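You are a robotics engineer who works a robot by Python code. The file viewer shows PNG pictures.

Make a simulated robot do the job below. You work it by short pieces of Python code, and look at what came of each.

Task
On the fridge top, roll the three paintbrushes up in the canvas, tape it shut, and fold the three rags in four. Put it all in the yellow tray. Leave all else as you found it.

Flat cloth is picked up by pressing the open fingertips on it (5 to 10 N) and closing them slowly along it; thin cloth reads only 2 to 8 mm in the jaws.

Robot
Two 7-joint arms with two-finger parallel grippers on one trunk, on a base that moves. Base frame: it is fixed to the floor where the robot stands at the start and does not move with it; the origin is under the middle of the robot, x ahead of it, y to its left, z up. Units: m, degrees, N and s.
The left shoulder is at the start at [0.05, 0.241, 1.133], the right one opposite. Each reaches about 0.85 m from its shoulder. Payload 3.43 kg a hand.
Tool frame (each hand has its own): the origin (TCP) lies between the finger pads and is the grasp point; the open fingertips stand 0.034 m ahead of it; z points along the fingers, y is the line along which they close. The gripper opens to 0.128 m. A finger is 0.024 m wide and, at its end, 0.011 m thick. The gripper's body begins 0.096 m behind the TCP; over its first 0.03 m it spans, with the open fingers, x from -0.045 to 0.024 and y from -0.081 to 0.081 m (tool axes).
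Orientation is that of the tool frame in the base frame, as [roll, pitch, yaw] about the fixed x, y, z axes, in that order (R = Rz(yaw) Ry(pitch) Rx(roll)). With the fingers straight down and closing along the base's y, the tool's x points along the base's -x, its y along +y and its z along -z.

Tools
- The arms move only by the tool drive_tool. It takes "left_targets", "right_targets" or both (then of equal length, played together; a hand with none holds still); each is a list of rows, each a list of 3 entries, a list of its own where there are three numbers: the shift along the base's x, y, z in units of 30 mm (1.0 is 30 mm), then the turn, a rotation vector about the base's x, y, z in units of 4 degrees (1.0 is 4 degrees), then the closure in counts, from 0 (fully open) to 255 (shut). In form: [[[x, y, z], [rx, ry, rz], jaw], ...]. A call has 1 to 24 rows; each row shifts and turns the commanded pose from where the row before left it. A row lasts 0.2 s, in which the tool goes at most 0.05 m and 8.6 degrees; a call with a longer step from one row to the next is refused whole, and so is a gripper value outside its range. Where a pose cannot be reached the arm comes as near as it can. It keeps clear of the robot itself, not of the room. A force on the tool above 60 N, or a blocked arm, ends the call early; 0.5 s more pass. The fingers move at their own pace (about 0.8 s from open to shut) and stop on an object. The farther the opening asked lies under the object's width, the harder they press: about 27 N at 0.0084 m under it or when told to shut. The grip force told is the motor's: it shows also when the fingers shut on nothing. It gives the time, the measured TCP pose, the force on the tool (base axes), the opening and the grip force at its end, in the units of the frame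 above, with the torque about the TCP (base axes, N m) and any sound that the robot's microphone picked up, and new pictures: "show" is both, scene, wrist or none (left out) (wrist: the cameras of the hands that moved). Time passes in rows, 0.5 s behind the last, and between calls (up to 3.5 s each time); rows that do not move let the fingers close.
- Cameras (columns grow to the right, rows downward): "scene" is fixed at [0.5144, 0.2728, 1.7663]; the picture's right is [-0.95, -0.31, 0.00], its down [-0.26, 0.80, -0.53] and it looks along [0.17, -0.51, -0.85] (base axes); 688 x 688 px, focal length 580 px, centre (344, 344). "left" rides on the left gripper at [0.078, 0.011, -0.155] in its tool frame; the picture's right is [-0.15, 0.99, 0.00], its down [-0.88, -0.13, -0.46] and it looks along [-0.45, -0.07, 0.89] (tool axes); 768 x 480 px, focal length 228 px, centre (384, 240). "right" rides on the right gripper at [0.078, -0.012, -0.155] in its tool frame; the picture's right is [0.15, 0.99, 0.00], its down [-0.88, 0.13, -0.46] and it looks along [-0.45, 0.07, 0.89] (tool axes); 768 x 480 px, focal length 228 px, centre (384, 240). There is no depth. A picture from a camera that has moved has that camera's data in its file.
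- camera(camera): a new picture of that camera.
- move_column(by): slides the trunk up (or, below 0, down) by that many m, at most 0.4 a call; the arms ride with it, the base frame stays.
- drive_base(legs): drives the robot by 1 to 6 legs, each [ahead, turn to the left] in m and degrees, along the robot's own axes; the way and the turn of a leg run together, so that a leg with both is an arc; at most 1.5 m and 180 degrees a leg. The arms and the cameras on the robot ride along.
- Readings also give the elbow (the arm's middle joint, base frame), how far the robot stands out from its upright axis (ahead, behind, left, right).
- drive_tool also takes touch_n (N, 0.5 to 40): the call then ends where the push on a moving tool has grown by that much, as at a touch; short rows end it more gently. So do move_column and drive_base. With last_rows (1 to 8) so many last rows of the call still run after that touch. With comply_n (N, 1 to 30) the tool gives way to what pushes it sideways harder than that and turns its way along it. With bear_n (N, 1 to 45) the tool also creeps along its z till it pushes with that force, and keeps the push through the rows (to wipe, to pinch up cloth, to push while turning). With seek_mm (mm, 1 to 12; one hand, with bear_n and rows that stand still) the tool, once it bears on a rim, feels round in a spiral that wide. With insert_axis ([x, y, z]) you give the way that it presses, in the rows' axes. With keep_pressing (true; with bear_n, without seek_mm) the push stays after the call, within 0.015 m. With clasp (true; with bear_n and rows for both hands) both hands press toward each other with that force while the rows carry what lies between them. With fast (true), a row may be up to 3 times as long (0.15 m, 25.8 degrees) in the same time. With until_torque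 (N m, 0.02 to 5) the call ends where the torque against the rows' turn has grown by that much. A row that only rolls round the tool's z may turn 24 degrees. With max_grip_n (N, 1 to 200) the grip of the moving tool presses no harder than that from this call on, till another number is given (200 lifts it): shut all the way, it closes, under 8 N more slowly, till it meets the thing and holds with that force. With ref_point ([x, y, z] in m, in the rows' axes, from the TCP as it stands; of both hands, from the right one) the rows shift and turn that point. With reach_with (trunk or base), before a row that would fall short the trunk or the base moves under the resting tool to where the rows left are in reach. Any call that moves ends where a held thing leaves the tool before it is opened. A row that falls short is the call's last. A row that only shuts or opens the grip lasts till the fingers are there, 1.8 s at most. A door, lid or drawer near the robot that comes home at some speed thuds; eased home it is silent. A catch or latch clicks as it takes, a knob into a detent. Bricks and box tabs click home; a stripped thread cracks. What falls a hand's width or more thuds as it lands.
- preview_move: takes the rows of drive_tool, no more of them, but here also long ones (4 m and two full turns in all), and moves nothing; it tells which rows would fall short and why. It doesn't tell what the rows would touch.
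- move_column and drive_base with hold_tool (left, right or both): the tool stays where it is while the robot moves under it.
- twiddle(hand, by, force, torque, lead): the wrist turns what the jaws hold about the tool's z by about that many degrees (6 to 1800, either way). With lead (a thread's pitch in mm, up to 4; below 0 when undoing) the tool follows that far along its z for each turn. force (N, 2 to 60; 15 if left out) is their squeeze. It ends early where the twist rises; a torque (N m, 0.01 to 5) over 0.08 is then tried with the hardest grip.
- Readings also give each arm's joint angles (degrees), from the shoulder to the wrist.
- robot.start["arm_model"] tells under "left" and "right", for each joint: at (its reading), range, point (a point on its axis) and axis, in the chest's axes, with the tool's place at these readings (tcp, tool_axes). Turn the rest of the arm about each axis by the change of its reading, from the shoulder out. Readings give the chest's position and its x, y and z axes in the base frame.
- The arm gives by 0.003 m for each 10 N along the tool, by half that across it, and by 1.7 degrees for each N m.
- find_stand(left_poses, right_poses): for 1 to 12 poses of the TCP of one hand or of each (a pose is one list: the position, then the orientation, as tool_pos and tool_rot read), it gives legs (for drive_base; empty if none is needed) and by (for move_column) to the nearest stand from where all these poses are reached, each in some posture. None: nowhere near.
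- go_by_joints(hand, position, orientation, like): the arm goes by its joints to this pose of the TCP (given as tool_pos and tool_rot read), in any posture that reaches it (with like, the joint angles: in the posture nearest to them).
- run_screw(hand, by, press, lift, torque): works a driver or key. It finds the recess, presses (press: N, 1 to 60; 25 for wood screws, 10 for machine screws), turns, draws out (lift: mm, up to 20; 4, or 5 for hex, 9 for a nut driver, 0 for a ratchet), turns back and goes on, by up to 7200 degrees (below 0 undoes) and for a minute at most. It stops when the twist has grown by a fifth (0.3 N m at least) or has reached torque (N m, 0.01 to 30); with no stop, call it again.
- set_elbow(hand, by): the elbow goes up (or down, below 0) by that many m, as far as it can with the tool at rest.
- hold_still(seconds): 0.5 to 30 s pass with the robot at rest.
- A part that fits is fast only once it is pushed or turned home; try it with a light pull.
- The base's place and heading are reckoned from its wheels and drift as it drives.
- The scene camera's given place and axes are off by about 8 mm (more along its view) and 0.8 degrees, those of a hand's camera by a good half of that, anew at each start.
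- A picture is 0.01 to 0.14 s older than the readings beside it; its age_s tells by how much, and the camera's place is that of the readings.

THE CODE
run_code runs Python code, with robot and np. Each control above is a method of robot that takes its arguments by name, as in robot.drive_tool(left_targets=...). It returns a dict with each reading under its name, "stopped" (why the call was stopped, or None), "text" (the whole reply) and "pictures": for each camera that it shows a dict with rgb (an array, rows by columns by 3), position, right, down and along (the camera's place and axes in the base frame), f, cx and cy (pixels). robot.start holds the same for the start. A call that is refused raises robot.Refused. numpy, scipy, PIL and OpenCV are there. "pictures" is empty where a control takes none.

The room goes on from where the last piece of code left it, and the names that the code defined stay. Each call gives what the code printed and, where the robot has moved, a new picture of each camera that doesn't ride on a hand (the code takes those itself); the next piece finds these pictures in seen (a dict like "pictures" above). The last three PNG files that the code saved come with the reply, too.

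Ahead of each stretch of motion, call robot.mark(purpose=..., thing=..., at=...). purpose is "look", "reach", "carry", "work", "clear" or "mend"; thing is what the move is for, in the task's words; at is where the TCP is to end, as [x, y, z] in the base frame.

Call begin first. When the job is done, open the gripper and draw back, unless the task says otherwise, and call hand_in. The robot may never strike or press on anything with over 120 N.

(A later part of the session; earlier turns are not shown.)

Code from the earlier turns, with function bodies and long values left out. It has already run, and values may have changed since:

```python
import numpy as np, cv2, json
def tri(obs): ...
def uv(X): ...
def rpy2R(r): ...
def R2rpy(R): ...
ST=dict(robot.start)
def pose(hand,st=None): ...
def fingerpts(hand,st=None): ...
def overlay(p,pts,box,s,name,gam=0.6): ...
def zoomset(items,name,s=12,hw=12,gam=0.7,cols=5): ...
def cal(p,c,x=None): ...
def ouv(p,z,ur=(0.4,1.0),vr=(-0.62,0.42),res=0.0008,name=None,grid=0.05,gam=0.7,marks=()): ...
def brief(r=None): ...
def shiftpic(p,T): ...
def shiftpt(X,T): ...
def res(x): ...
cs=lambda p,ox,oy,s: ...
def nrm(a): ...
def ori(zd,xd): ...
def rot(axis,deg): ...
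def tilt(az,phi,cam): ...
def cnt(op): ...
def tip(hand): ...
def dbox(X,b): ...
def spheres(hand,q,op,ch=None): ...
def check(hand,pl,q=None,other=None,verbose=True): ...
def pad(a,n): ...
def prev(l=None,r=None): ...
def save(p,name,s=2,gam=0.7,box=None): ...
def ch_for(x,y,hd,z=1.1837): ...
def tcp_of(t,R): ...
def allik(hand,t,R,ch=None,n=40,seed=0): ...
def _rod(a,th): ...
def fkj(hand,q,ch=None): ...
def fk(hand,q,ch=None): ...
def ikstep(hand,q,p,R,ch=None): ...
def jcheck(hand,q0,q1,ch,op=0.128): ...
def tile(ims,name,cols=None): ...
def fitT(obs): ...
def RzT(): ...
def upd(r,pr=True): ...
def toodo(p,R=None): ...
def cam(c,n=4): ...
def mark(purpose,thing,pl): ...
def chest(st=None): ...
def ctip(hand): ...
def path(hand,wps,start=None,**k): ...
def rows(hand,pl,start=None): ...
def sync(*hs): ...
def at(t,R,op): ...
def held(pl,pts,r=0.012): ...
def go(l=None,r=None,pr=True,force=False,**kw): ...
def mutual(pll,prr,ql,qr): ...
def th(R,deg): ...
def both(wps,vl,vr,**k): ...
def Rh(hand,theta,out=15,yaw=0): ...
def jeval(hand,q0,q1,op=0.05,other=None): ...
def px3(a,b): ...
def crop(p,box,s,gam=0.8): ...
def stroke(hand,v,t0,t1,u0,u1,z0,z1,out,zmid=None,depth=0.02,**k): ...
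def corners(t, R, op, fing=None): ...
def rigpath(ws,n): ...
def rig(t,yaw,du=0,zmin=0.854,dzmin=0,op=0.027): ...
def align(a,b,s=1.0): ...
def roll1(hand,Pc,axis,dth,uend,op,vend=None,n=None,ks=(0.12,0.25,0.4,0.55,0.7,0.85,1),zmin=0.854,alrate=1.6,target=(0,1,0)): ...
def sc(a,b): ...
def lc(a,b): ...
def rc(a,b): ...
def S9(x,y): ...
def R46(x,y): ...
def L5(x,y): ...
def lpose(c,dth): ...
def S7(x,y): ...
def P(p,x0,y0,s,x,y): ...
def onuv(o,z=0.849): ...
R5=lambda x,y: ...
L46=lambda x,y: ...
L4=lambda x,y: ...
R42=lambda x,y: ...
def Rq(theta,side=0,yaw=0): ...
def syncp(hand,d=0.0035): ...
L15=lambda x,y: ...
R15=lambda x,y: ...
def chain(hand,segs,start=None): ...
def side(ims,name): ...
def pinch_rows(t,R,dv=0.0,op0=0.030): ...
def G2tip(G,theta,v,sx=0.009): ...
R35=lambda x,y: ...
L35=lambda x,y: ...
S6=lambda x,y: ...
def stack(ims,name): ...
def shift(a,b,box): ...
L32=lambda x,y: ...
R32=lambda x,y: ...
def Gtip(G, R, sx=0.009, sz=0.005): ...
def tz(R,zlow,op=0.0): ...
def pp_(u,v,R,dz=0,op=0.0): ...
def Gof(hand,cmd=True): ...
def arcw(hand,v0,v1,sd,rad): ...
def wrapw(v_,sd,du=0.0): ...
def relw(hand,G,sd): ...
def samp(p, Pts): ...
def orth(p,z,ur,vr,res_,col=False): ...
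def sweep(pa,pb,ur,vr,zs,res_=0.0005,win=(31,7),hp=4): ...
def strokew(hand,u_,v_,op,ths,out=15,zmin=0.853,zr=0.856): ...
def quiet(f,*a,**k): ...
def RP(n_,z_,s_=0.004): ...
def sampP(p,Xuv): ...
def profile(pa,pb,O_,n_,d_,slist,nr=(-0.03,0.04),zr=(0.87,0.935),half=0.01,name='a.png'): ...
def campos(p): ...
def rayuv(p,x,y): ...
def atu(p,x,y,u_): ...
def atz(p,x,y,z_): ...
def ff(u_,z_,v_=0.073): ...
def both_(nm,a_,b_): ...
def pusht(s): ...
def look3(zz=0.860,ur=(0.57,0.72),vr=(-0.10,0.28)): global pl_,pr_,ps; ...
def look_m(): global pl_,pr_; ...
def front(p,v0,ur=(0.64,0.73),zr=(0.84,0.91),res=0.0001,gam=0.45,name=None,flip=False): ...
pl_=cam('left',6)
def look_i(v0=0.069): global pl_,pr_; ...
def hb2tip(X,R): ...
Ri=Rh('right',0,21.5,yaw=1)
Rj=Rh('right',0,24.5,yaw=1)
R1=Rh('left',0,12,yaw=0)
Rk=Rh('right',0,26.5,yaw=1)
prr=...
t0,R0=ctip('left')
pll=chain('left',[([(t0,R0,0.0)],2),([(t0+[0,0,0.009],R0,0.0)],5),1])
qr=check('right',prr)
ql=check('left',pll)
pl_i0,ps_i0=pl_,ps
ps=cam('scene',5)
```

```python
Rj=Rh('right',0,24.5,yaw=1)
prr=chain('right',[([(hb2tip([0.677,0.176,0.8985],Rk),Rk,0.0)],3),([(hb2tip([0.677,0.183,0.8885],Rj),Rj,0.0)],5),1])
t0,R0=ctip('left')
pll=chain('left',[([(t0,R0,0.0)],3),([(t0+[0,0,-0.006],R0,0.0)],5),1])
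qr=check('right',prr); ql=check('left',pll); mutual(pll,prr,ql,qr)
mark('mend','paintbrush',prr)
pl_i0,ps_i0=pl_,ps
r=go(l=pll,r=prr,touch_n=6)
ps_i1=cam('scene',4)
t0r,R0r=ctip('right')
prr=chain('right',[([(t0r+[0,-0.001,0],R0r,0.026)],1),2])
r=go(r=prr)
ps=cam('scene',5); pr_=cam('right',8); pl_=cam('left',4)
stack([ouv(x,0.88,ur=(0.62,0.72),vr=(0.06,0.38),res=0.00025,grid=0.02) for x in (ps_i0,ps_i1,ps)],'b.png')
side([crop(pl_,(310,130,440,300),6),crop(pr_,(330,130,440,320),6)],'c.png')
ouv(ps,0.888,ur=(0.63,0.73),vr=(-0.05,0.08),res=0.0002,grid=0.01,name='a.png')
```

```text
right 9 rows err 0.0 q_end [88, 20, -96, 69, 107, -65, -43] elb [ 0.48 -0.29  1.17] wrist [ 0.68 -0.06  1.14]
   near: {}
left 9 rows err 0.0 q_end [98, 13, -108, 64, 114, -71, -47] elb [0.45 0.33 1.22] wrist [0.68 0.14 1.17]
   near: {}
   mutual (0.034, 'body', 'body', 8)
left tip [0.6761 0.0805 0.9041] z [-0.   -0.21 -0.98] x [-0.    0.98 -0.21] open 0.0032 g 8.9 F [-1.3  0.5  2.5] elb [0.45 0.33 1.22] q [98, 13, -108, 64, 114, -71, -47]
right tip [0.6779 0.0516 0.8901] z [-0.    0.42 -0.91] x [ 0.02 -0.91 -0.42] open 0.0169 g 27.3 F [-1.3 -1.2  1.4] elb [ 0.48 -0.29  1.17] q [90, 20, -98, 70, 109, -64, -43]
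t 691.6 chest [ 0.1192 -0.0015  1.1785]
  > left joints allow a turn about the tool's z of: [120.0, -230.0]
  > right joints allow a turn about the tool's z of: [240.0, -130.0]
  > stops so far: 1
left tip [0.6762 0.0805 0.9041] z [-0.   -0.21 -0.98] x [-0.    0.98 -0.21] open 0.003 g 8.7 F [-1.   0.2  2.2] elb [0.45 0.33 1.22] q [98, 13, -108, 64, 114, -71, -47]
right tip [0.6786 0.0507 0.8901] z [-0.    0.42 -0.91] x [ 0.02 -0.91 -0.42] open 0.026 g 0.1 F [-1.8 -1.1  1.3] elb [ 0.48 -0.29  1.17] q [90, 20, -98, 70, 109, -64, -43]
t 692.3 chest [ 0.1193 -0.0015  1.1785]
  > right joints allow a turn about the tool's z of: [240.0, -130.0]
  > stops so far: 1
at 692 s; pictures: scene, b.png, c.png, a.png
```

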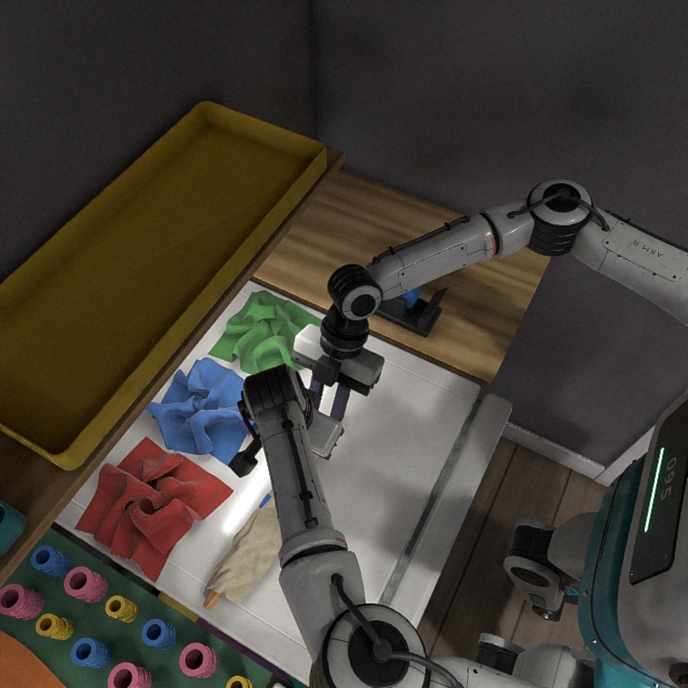

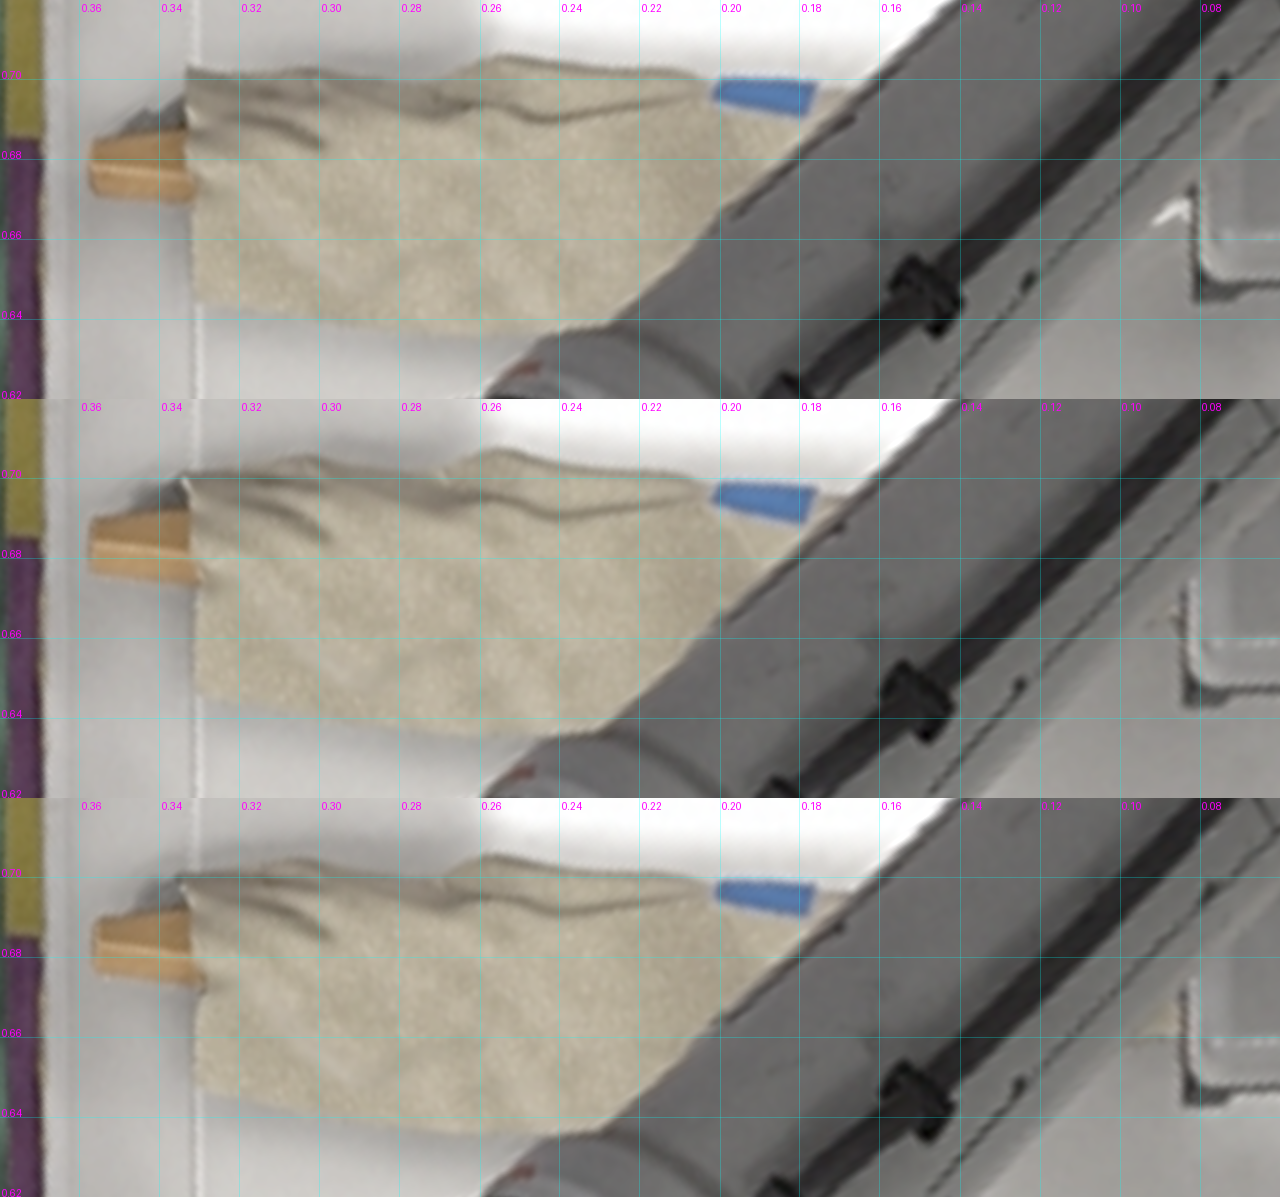

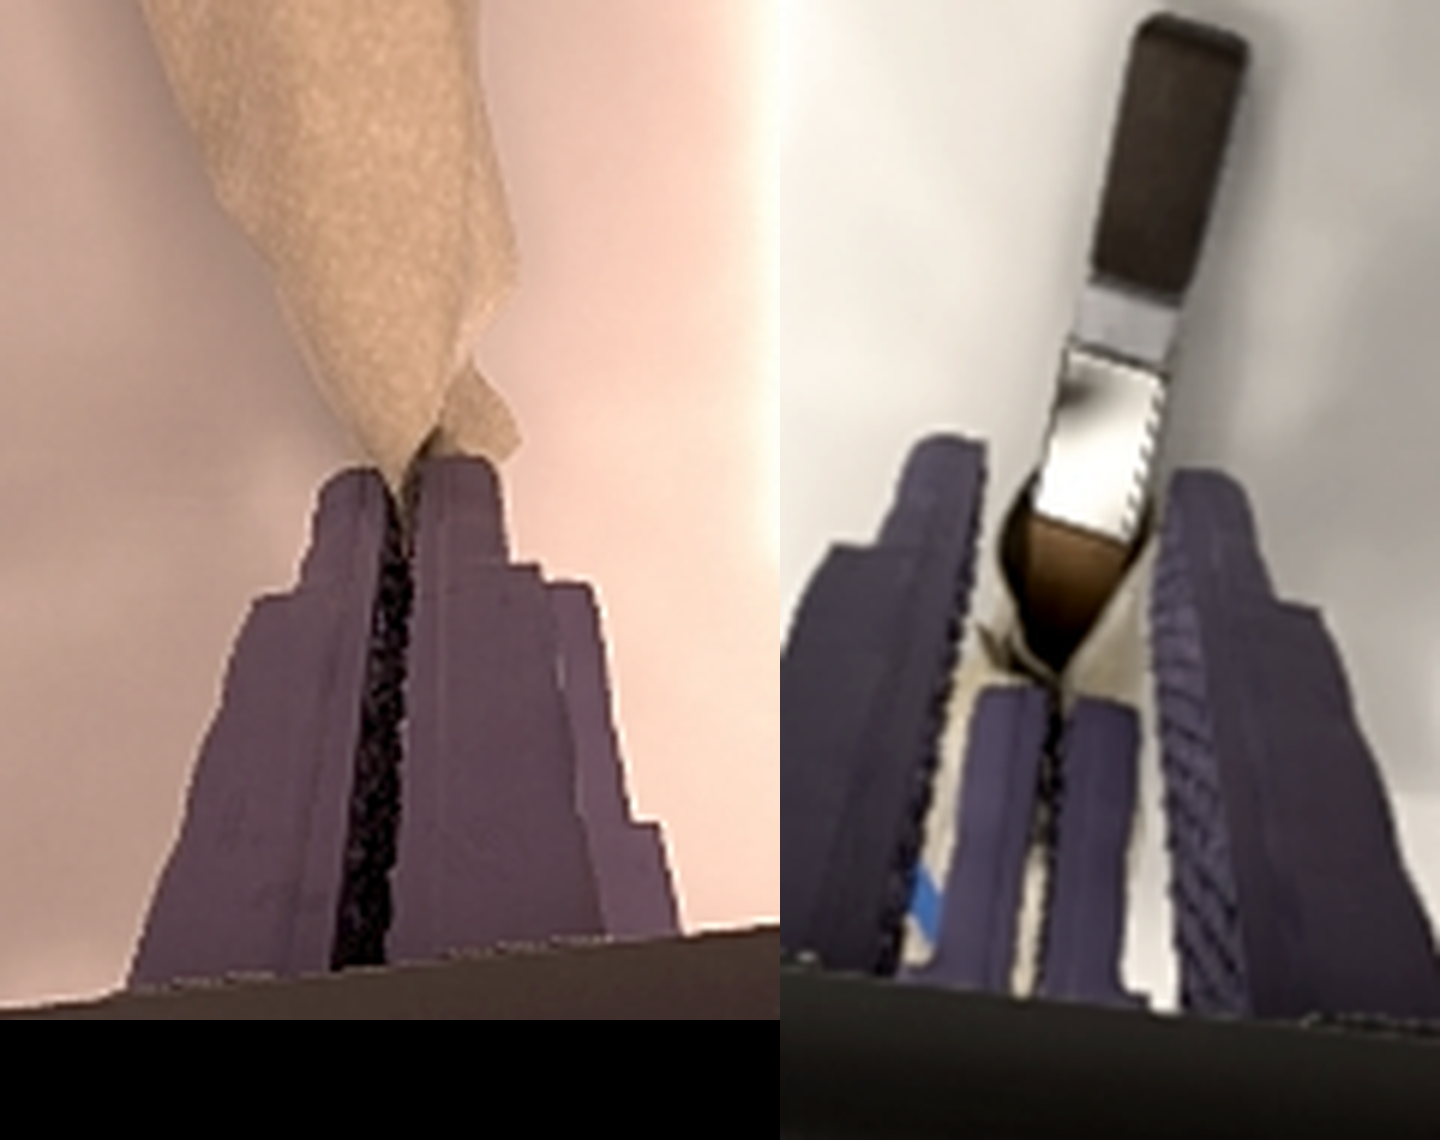

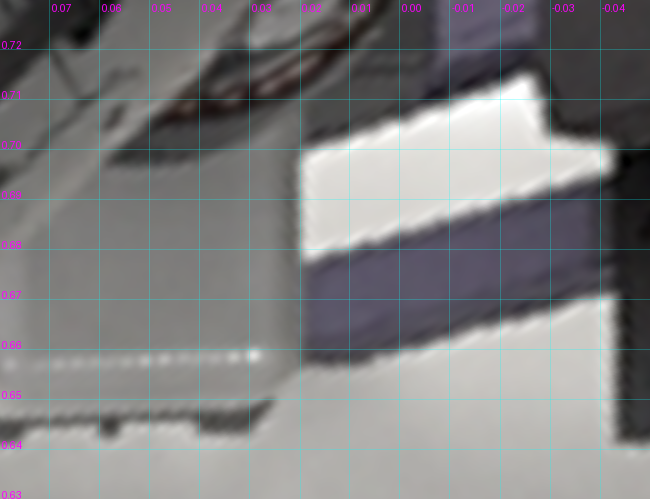

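```python
def atv(p,x,y,v_):
    c_,d_=rayuv(p,x,y); return c_+d_*(v_-c_[1])/d_[1]
for nm,(x,y),vs in (('end',(1190-780,40),(-0.014,-0.011,-0.008,-0.004)),('band/bristle',(1135-780,297),(0.022,0.025,0.028,0.032)),('ferrule end',(1083-780,526),(0.066,0.069,0.072,0.076))):
    p_,X,Y=P(pr_,330,130,6,x,y); print(nm,[atv(p_,X,Y,v_).round(4).tolist() for v_ in vs])
# widths
for nm,a_,b_,v_ in (('end',(1137-780,27),(1245-780,52),-0.011),('ferr',(1033-780,512),(1132-780,540),0.069)):
    A=atv(*P(pr_,330,130,6,*a_),v_); print(nm,A,atz(*P(pr_,330,130,6,*b_),A[2]))
save(pr_,'a.png',2)
```

```text
end [[0.6758, -0.014, 0.8695], [0.6754, -0.011, 0.8636], [0.6749, -0.008, 0.8577], [0.6743, -0.004, 0.8498]]
band/bristle [[0.6764, 0.022, 0.8721], [0.676, 0.025, 0.868], [0.6757, 0.028, 0.864], [0.6753, 0.032, 0.8586]]
ferrule end [[0.6775, 0.066, 0.8748], [0.6773, 0.069, 0.8719], [0.677, 0.072, 0.869], [0.6768, 0.076, 0.8652]]
end [ 0.68208233 -0.011       0.86276827] [ 0.66820645 -0.01029506  0.86276827]
ferr [0.68577216 0.069      0.87044414] [0.66854258 0.07214677 0.87044414]
at 692 s; pictures: a.png
```

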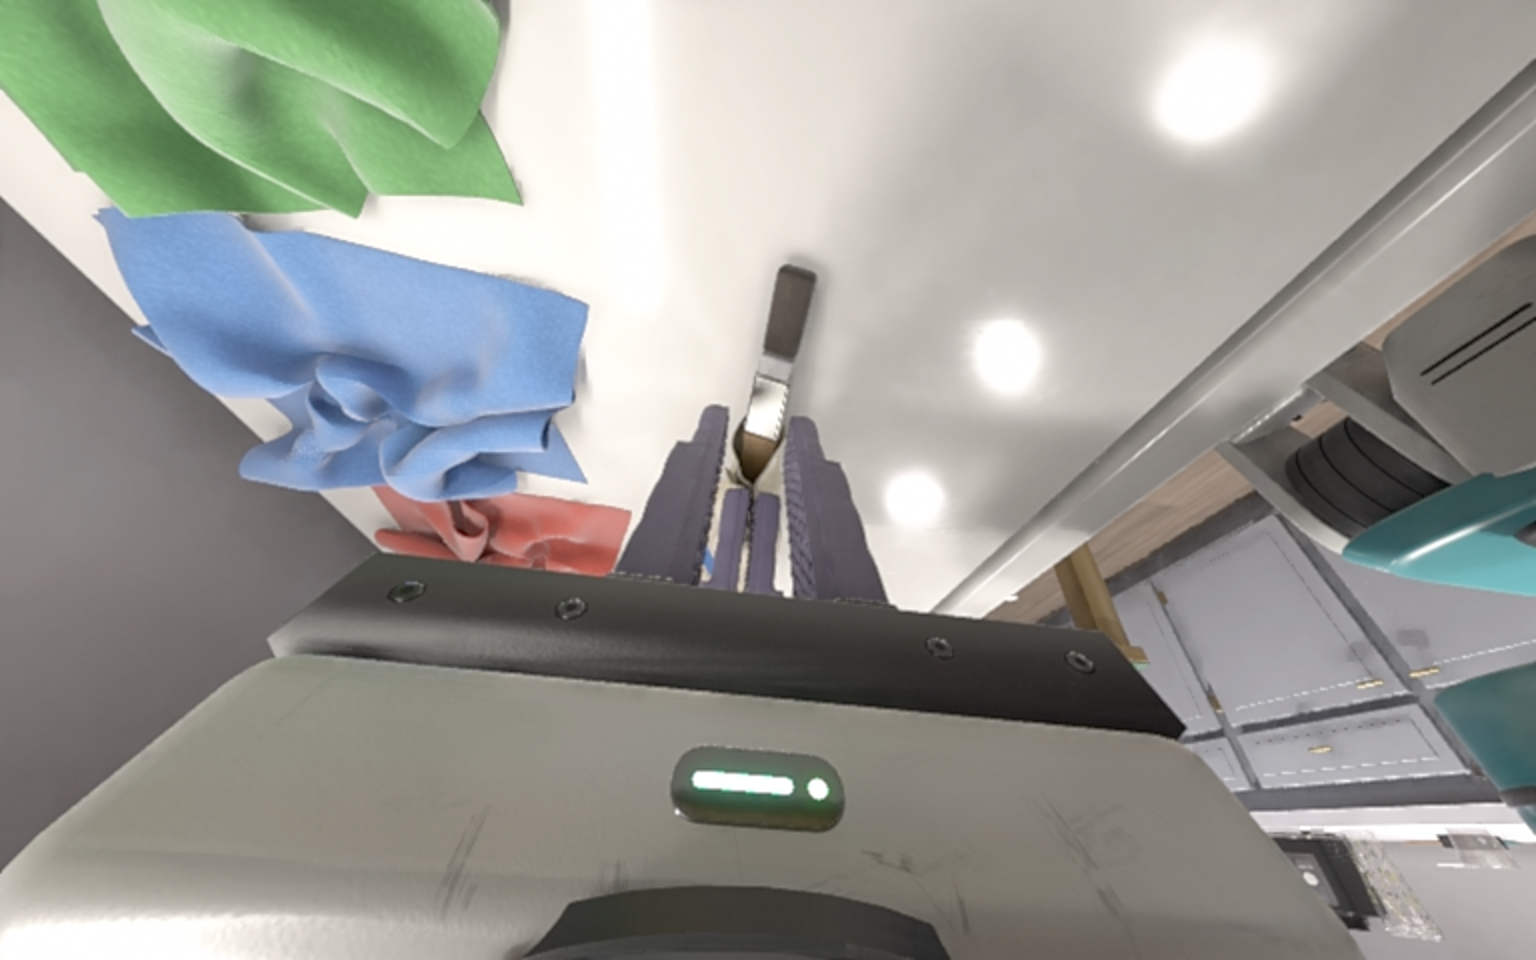

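```python
Rb=Rh('right',0,27,yaw=-1); Rc=Rh('right',0,21,yaw=0)
tb=np.array([0.6757,0.004,0.8580])
prr=chain('right',[([(tb+[0.001,0.004,0.012],Rb,0.032),(tb,Rb,0.032)],6),([(tb+[0,0,0.0002],Rb,0.0)],2),2])
mark('mend','paintbrush',prr)
r=go(r=prr,max_grip_n=10)
f1=crop(cam('right',3),(330,130,440,320),5)
ps_i0=ps
if 0.011<ST['right_opening']<0.019:
    prr=chain('right',[([(np.array([0.677,0.004,0.8785]),Rc,0.0)],6),([(np.array([0.677,0.052,0.8795]),Rc,0.0)],12),1])
    qr=check('right',prr); pll=[at(*ctip('left'),0.0)]; mutual(pll,prr,check('left',pll,verbose=False),qr)
    mark('mend','paintbrush',prr)
    r=go(r=prr,touch_n=6)
ps=cam('scene',5); pr_=cam('right',8); pl_=cam('left',4)
stack([ouv(x,0.88,ur=(0.62,0.72),vr=(0.06,0.38),res=0.00025,grid=0.02) for x in (ps_i0,ps,pl_)],'b.png')
side([f1,crop(pl_,(310,130,440,300),5),crop(pr_,(330,130,440,320),5)],'c.png')
```

```text
left tip [0.6762 0.0805 0.9042] z [-0.   -0.21 -0.98] x [-0.    0.98 -0.21] open 0.003 g 8.5 F [-1.   0.2  2.2] elb [0.45 0.33 1.22] q [98, 13, -108, 64, 114, -71, -47]
right tip [0.6759 0.0039 0.8575] z [ 0.01  0.46 -0.89] x [-0.01 -0.89 -0.46] open 0.0154 g 8.0 F [ 0.5 -1.7  2.6] elb [ 0.47 -0.33  1.15] q [85, 29, -97, 75, 107, -60, -46]
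t 696.3 chest [ 0.1193 -0.0015  1.1785]
  > right joints allow a turn about the tool's z of: [240.0, -120.0]
  > stops so far: 1
right 19 rows err 0.0002 q_end [89, 17, -98, 69, 106, -65, -40] elb [ 0.49 -0.27  1.17] wrist [ 0.68 -0.04  1.13]
   near: {'disp': (0.048, 'cam', 0), 'roll': (0.027, 'fing', 0)}
   mutual (0.028, 'body', 'body', 18)
left tip [0.6763 0.0807 0.9041] z [-0.   -0.21 -0.98] x [-0.    0.98 -0.21] open 0.0032 g 9.4 F [-0.7  0.9 -0.1] elb [0.45 0.33 1.22] q [98, 13, -108, 64, 114, -71, -47]
right tip [0.6776 0.0516 0.8786] z [ 0.    0.36 -0.93] x [-0.   -0.93 -0.36] open 0.0154 g 7.9 F [-0.1 -1.4  1.1] elb [ 0.49 -0.27  1.17] q [89, 18, -98, 69, 106, -65, -40]
t 700.6 chest [ 0.1193 -0.0013  1.1791]
  > right joints allow a turn about the tool's z of: [230.0, -130.0]
  > stops so far: 1
at 701 s; pictures: scene, b.png, c.png
```

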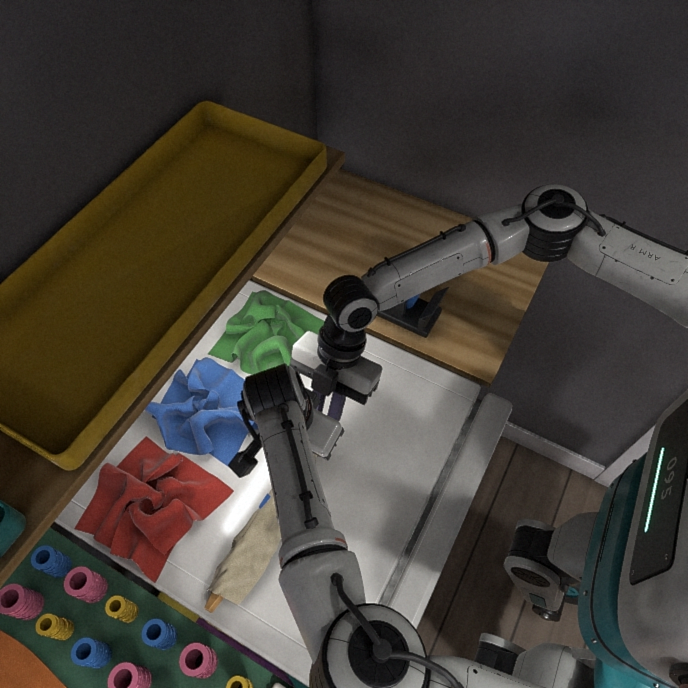

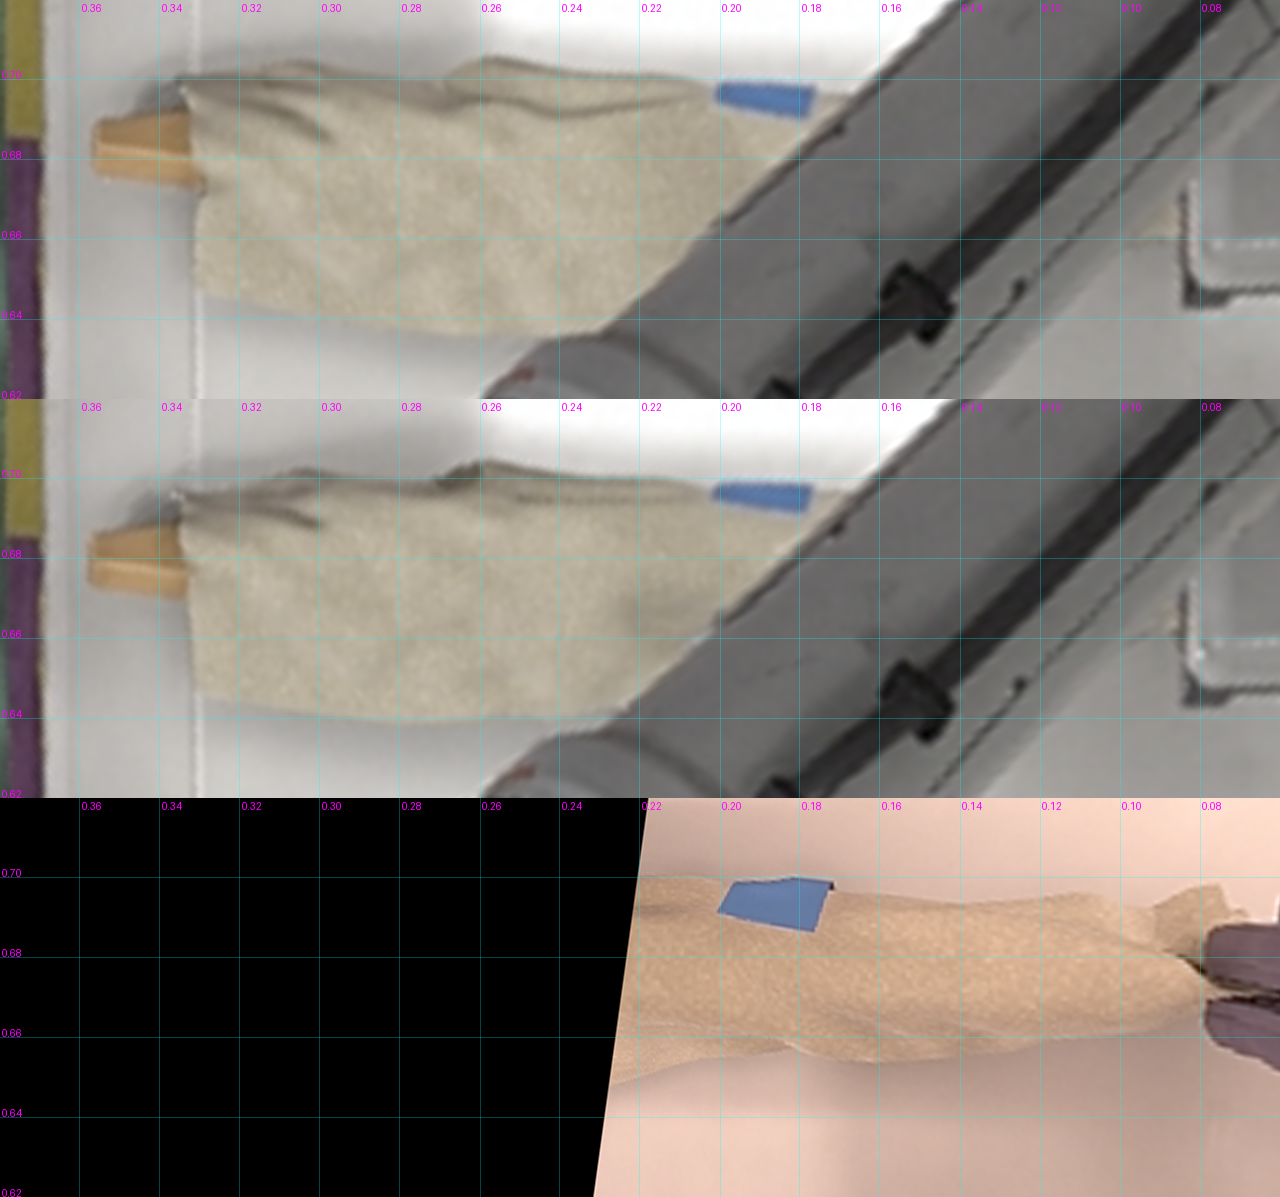

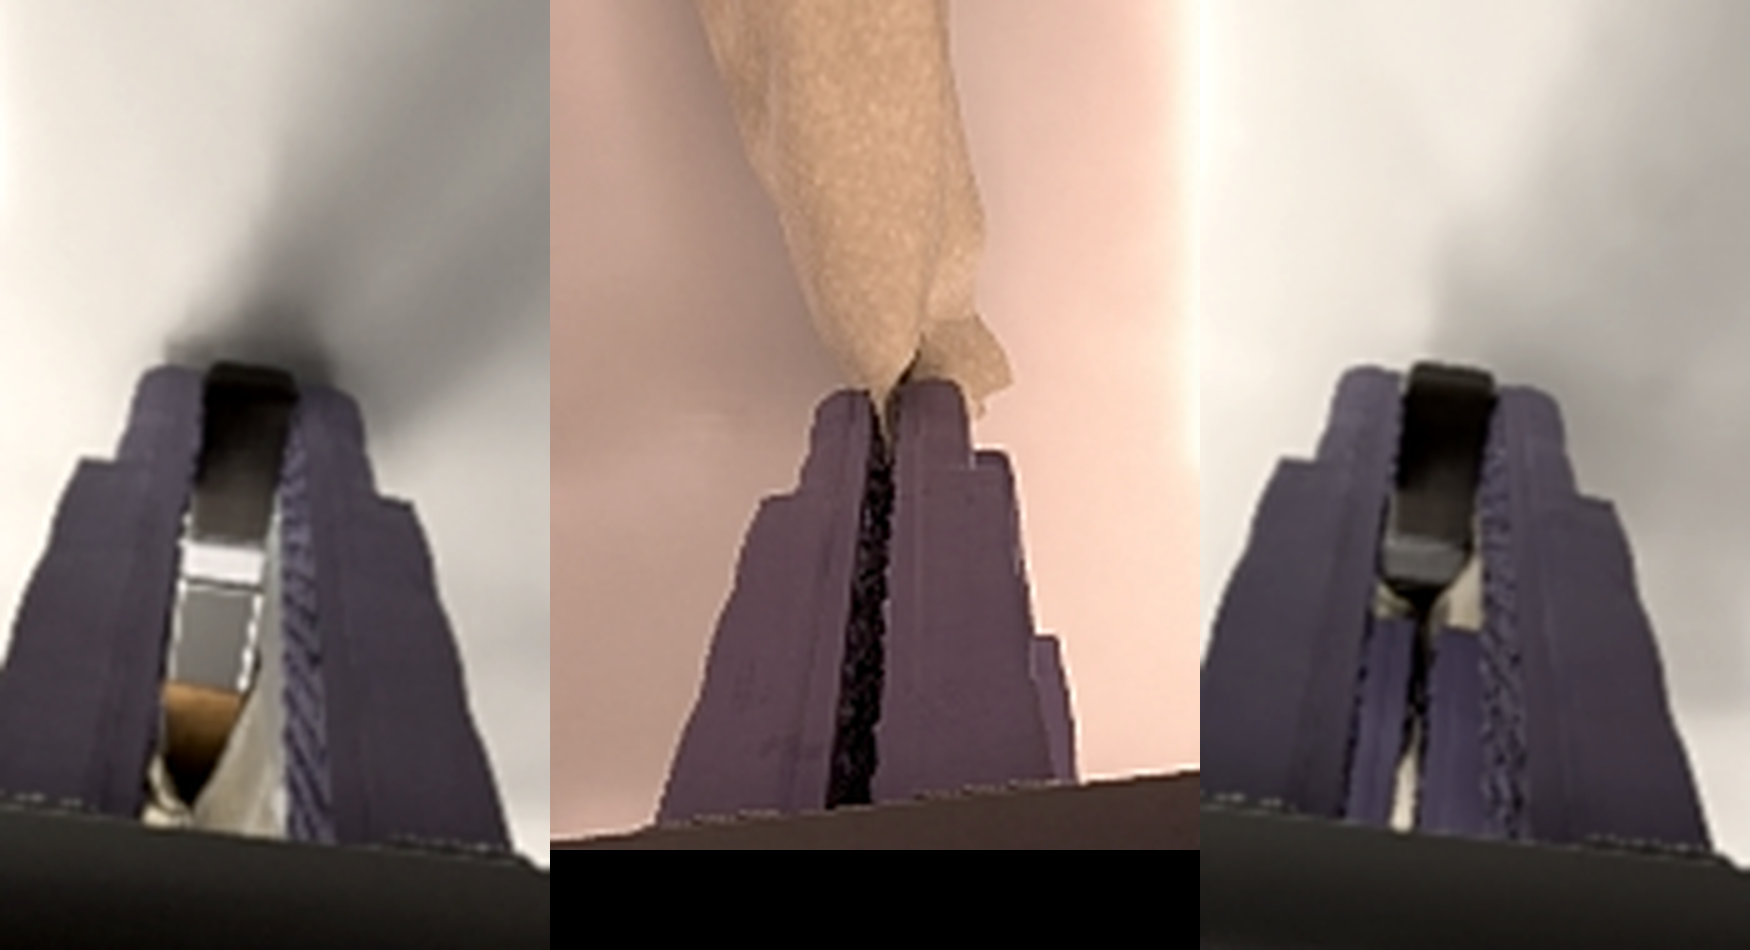

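```python
t0r,R0r=ctip('right'); Rp=Rh('right',0,27,yaw=0)
prr=chain('right',[([(t0r+[0,-0.001,-0.006],R0r,0.0)],2),([(t0r+[0,-0.002,-0.0065],R0r,0.028)],1),2])
mark('mend','paintbrush',prr)
r=go(r=prr,max_grip_n=200)
pA=cam('right',6)
prr=chain('right',[([(np.array([0.677,0.012,0.872]),Rp,0.028)],6),1])
r=go(r=prr)
pB=cam('right',6); pr_=pB
side([crop(pA,(340,170,430,280),9),crop(pB,(340,170,430,280),9)],'c.png')
```

```text
left tip [0.6762 0.0805 0.9042] z [-0.   -0.21 -0.98] x [-0.    0.98 -0.21] open 0.003 g 8.8 F [-0.7  1.  -0.1] elb [0.45 0.33 1.22] q [98, 13, -108, 64, 114, -71, -47]
right tip [0.6776 0.0495 0.872 ] z [ 0.    0.36 -0.93] x [-0.   -0.93 -0.36] open 0.0279 g 0.0 F [-0.6  0.5  2. ] elb [ 0.49 -0.28  1.17] q [89, 18, -98, 68, 106, -64, -40]
t 701.7 chest [ 0.1193 -0.0014  1.1791]
  > right joints allow a turn about the tool's z of: [230.0, -130.0]
  > stops so far: 1
left tip [0.6763 0.0806 0.9042] z [-0.   -0.21 -0.98] x [-0.    0.98 -0.21] open 0.003 g 8.6 F [-0.4  0.3  1.3] elb [0.45 0.33 1.22] q [98, 13, -108, 64, 114, -71, -47]
right tip [0.6778 0.0114 0.872 ] z [ 0.    0.46 -0.89] x [-0.   -0.89 -0.46] open 0.0279 g 0.0 F [-0.9 -0.8  1.3] elb [ 0.47 -0.33  1.16] q [87, 27, -97, 74, 109, -61, -46]
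t 703.2 chest [ 0.1193 -0.0016  1.1784]
  > right joints allow a turn about the tool's z of: [240.0, -120.0]
  > stops so far: 1
at 703 s; pictures: scene, c.png
```

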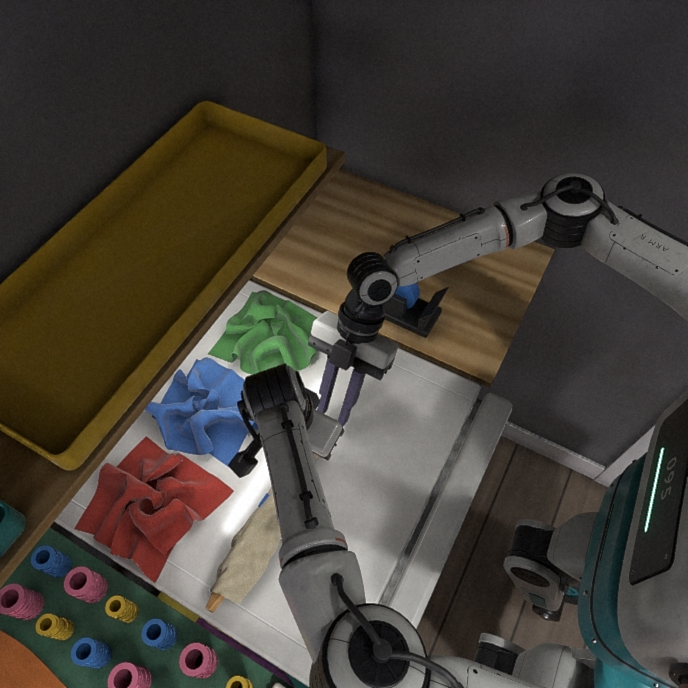

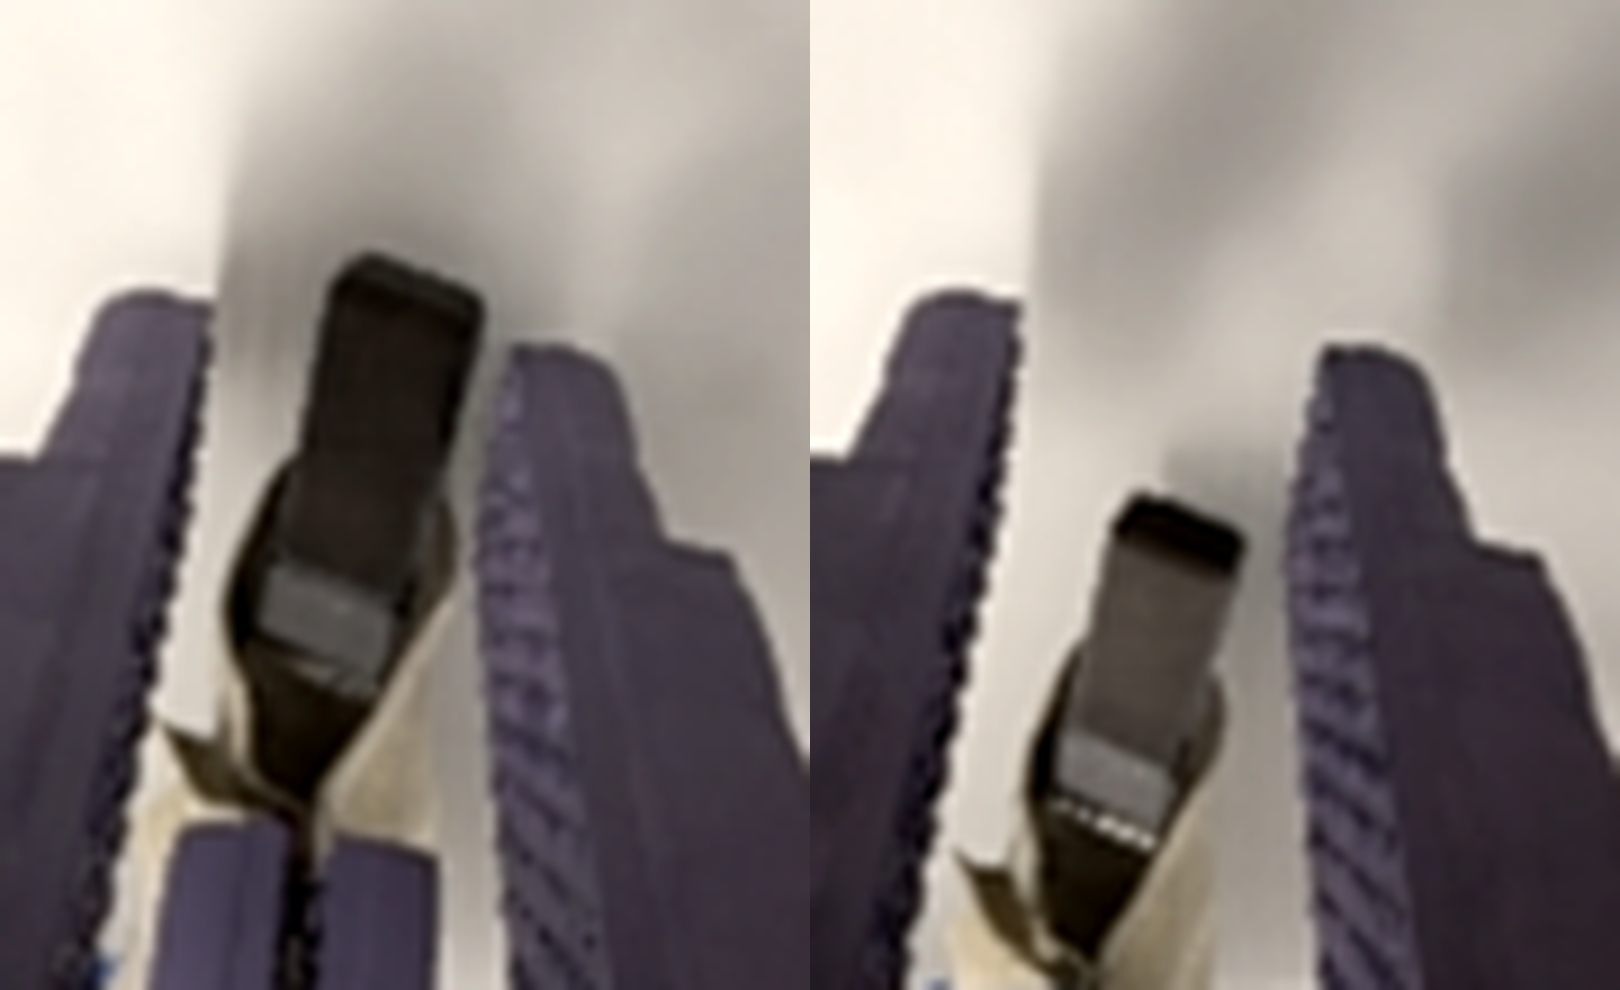

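```python
x,e=tri([P(pA,340,170,9,408,290),P(pB,340,170,9,370,532)]); be=uv(x); print(be,e)
print(atv(*P(pB,340,170,9,370,532),0.038),atv(*P(pA,340,170,9,408,290),0.038))
bz=atv(*P(pB,340,170,9,370,532),0.038)
Rp=Rh('right',0,30,yaw=0)
eoff=-0.012*uv(Rp[:,0]); print(eoff)
def et(v_,z_): return np.array([bz[0],v_,z_])-eoff
prr=chain('right',[([(et(0.028,bz[2]-0.001),Rp,0.0)],3),2,([(et(0.050,bz[2]+0.001),Rp,0.0),(et(0.072,bz[2]+0.006),Rp,0.0)],10),([(et(0.045,bz[2]+0.012),Rp,0.03)],4),1])
qr=check('right',prr); pll=[at(*ctip('left'),0.0)]; mutual(pll,prr,check('left',pll,verbose=False),qr)
assert 0.858<bz[2]<0.876
ps_i0=ps
mark('mend','paintbrush',prr)
r=go(r=prr,touch_n=7)
ps=cam('scene',5); pr_=cam('right',8); pl_=cam('left',4)
stack([ouv(x,0.88,ur=(0.62,0.72),vr=(0.06,0.38),res=0.00025,grid=0.02) for x in (ps_i0,ps,pl_)],'b.png')
side([crop(pl_,(310,130,440,300),5),crop(pr_,(340,180,430,290),9,gam=0.5)],'c.png')
```

```text
[0.6749 0.0391 0.862 ] [0.0003, 0.0003]
[0.67469031 0.038      0.86289422] [0.67522405 0.038      0.86340593]
[0.       0.010392 0.006   ]
right 20 rows err 0.0001 q_end [85, 26, -96, 74, 110, -58, -46] elb [ 0.47 -0.32  1.15] wrist [ 0.67 -0.1   1.1 ]
   near: {'disp': (0.044, 'cam', 4), 'roll': (0.021, 'fing', 4)}
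   mutual (0.052, 'fing', 'fing', 14)
left tip [0.6762 0.0805 0.9042] z [-0.   -0.21 -0.98] x [-0.    0.98 -0.21] open 0.003 g 9.0 F [-0.2  1.   1.3] elb [0.45 0.33 1.22] q [98, 13, -108, 64, 114, -71, -47]
right tip [0.675  0.0343 0.8683] z [-0.    0.5  -0.86] x [-0.   -0.86 -0.5 ] open 0.0301 g 0.0 F [-0.2 -0.   1.3] elb [ 0.47 -0.32  1.15] q [84, 26, -96, 73, 109, -58, -47]
t 708.0 chest [ 0.1192 -0.0016  1.1803]
  > right joints allow a turn about the tool's z of: [240.0, -120.0]
  > stops so far: 1
at 708 s; pictures: scene, b.png, c.png
```

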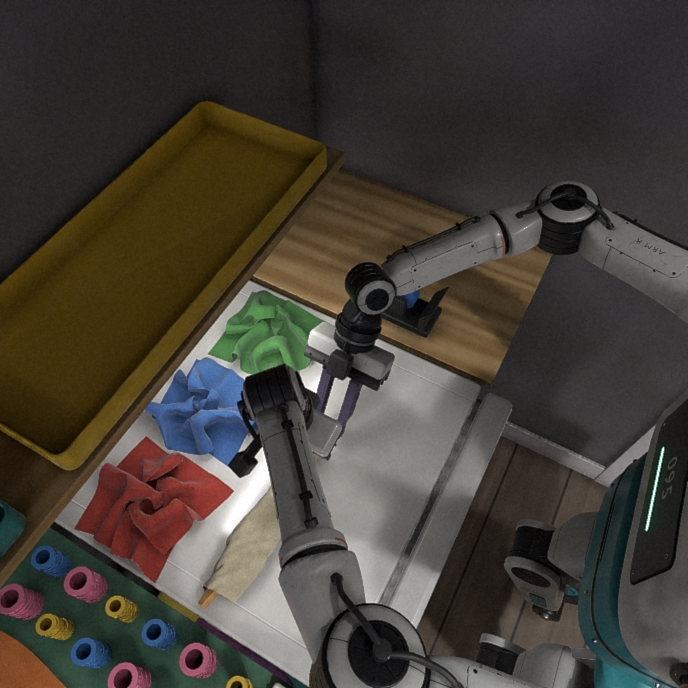

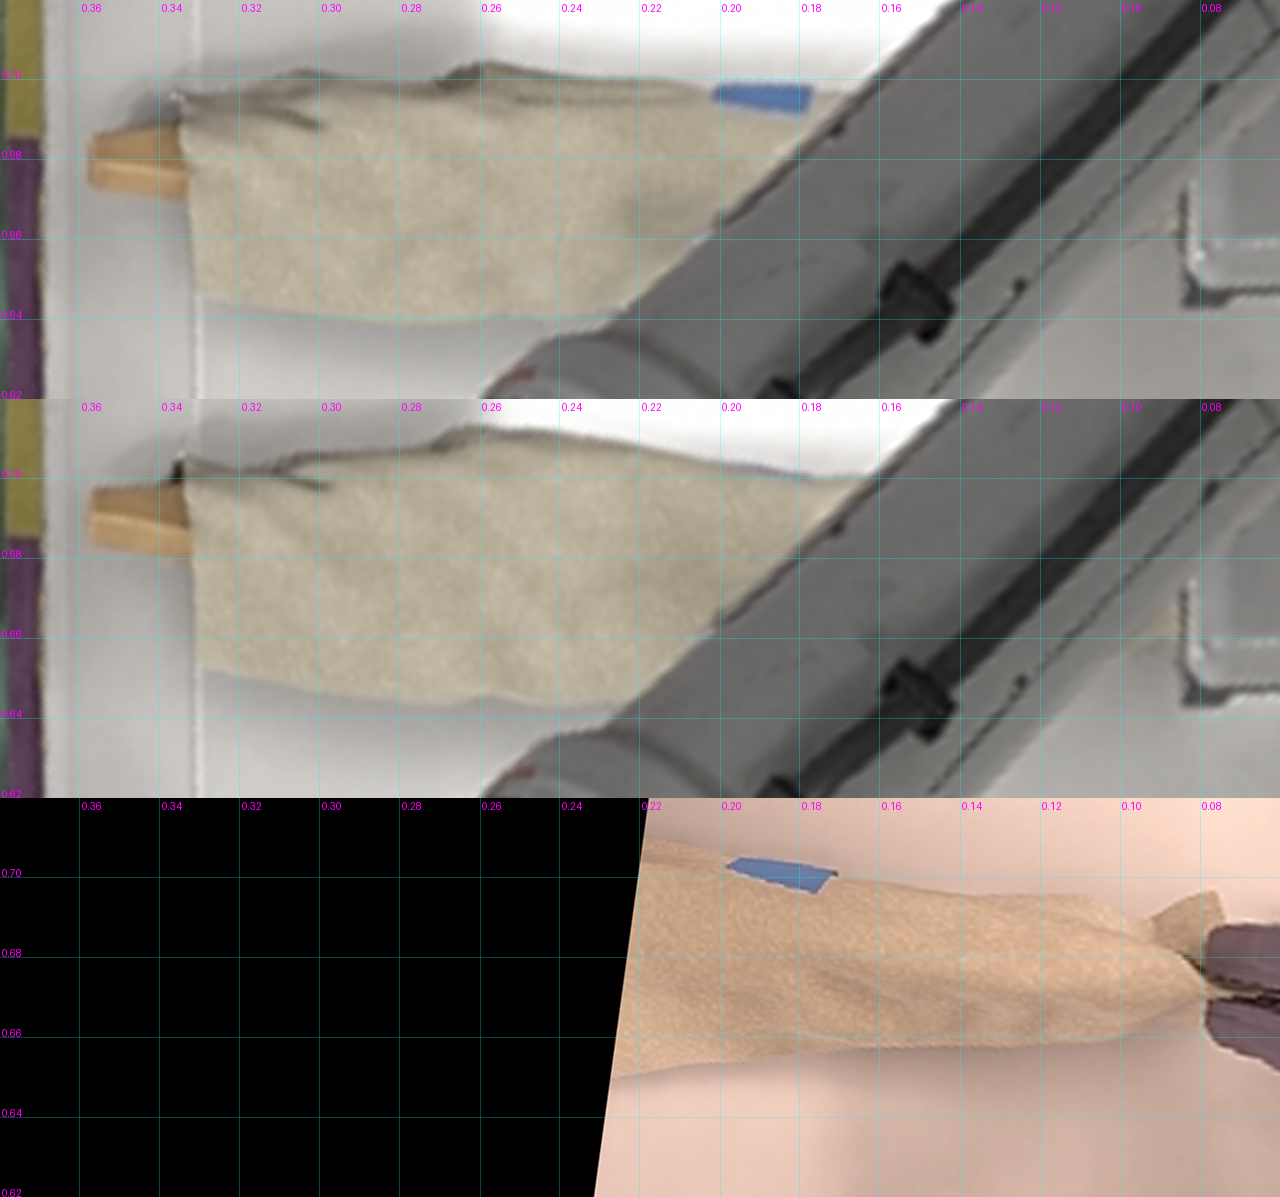

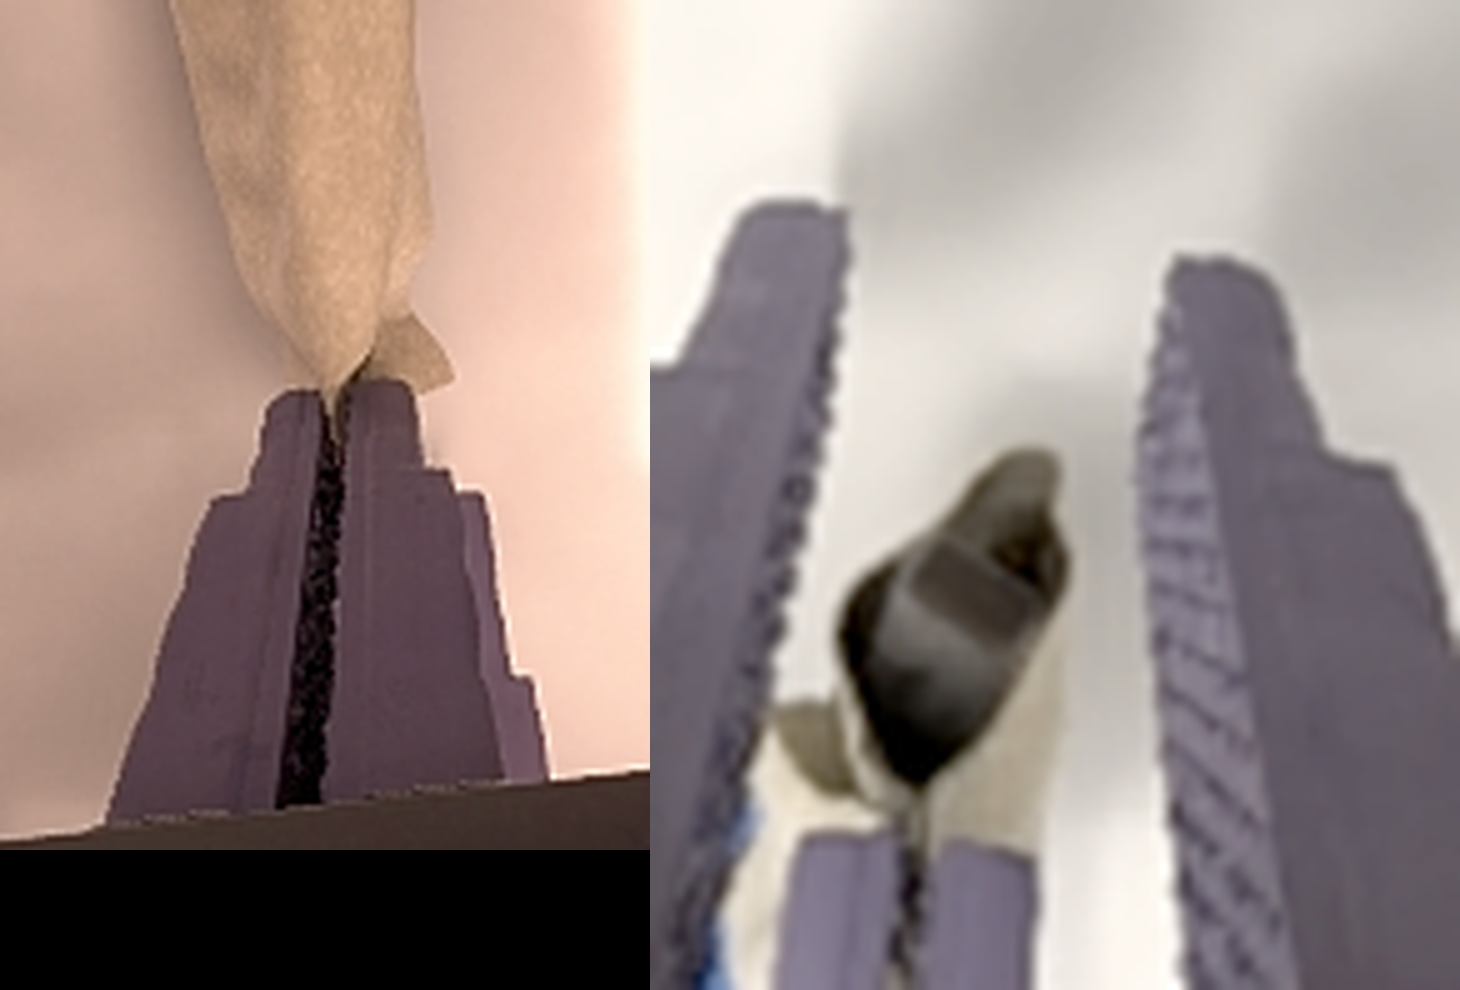

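```python
t0,R0=ctip('left'); t0r,R0r=ctip('right')
d=np.array([-0.006,-0.11,0]); Rs=Rh('right',0,8,yaw=0); Rl=Rh('left',0,10,yaw=0)
pll=chain('left',[([(t0+d+[0,0,-0.004],R0,0.0)],9),([(t0+d+[0,0,-0.014],R0,0.0)],2),([(t0+d+[0,0,-0.014],R0,0.03)],1),2,([(t0+d+[0,0.004,0.03],R0,0.03),(np.array([0.678,0.20,0.935]),Rl,0.04),(np.array([0.682,0.28,0.90]),Rl,0.05)],10)])
prr=chain('right',[([(t0r+d+[0,0,0.012],Rh('right',0,20),0.05)],9),1])
ql=check('left',pll); qr=check('right',prr); mutual(pll,prr,ql,qr)
mark('mend','canvas roll',pll)
r=go(l=pll,r=prr,max_grip_n=9)
look3(zz=0.868,ur=(0.62,0.73),vr=(-0.08,0.30))
side([crop(pl_,(330,170,450,300),7,gam=0.6),crop(pr_,(330,180,440,300),7,gam=0.5)],'c.png'); crop(ps,(240,380,380,570),6).save('b.png')
```

```text
!! too fast for n 10
left 24 rows err 0.0002 q_end [99, 34, -110, 66, 112, -75, -66] elb [0.41 0.44 1.22] wrist [0.68 0.33 1.17]
   near: {}
right 10 rows err 0.0001 q_end [91, 37, -99, 80, 107, -67, -47] elb [ 0.45 -0.37  1.18] wrist [ 0.67 -0.17  1.13]
   near: {'roll': (0.034, 'fing', 0)}
   mutual (0.037, 'body', 'body', 13)
Traceback (most recent call last):
  File "code301", line 7, in <module>
    r=go(l=pll,r=prr,max_grip_n=9)
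  File "code43", line 11, in go
    res_=_go(l=l,r=r,pr=pr,**kw)
  File "code35", line 17, in go
    res_=upd(robot.drive_tool(**k),pr=False)
             ~~~~~~~~~~~~~~~~^^^^^
Refused: row 19 steps farther than a row can; nothing moved
at 708 s; pictures: scene
```

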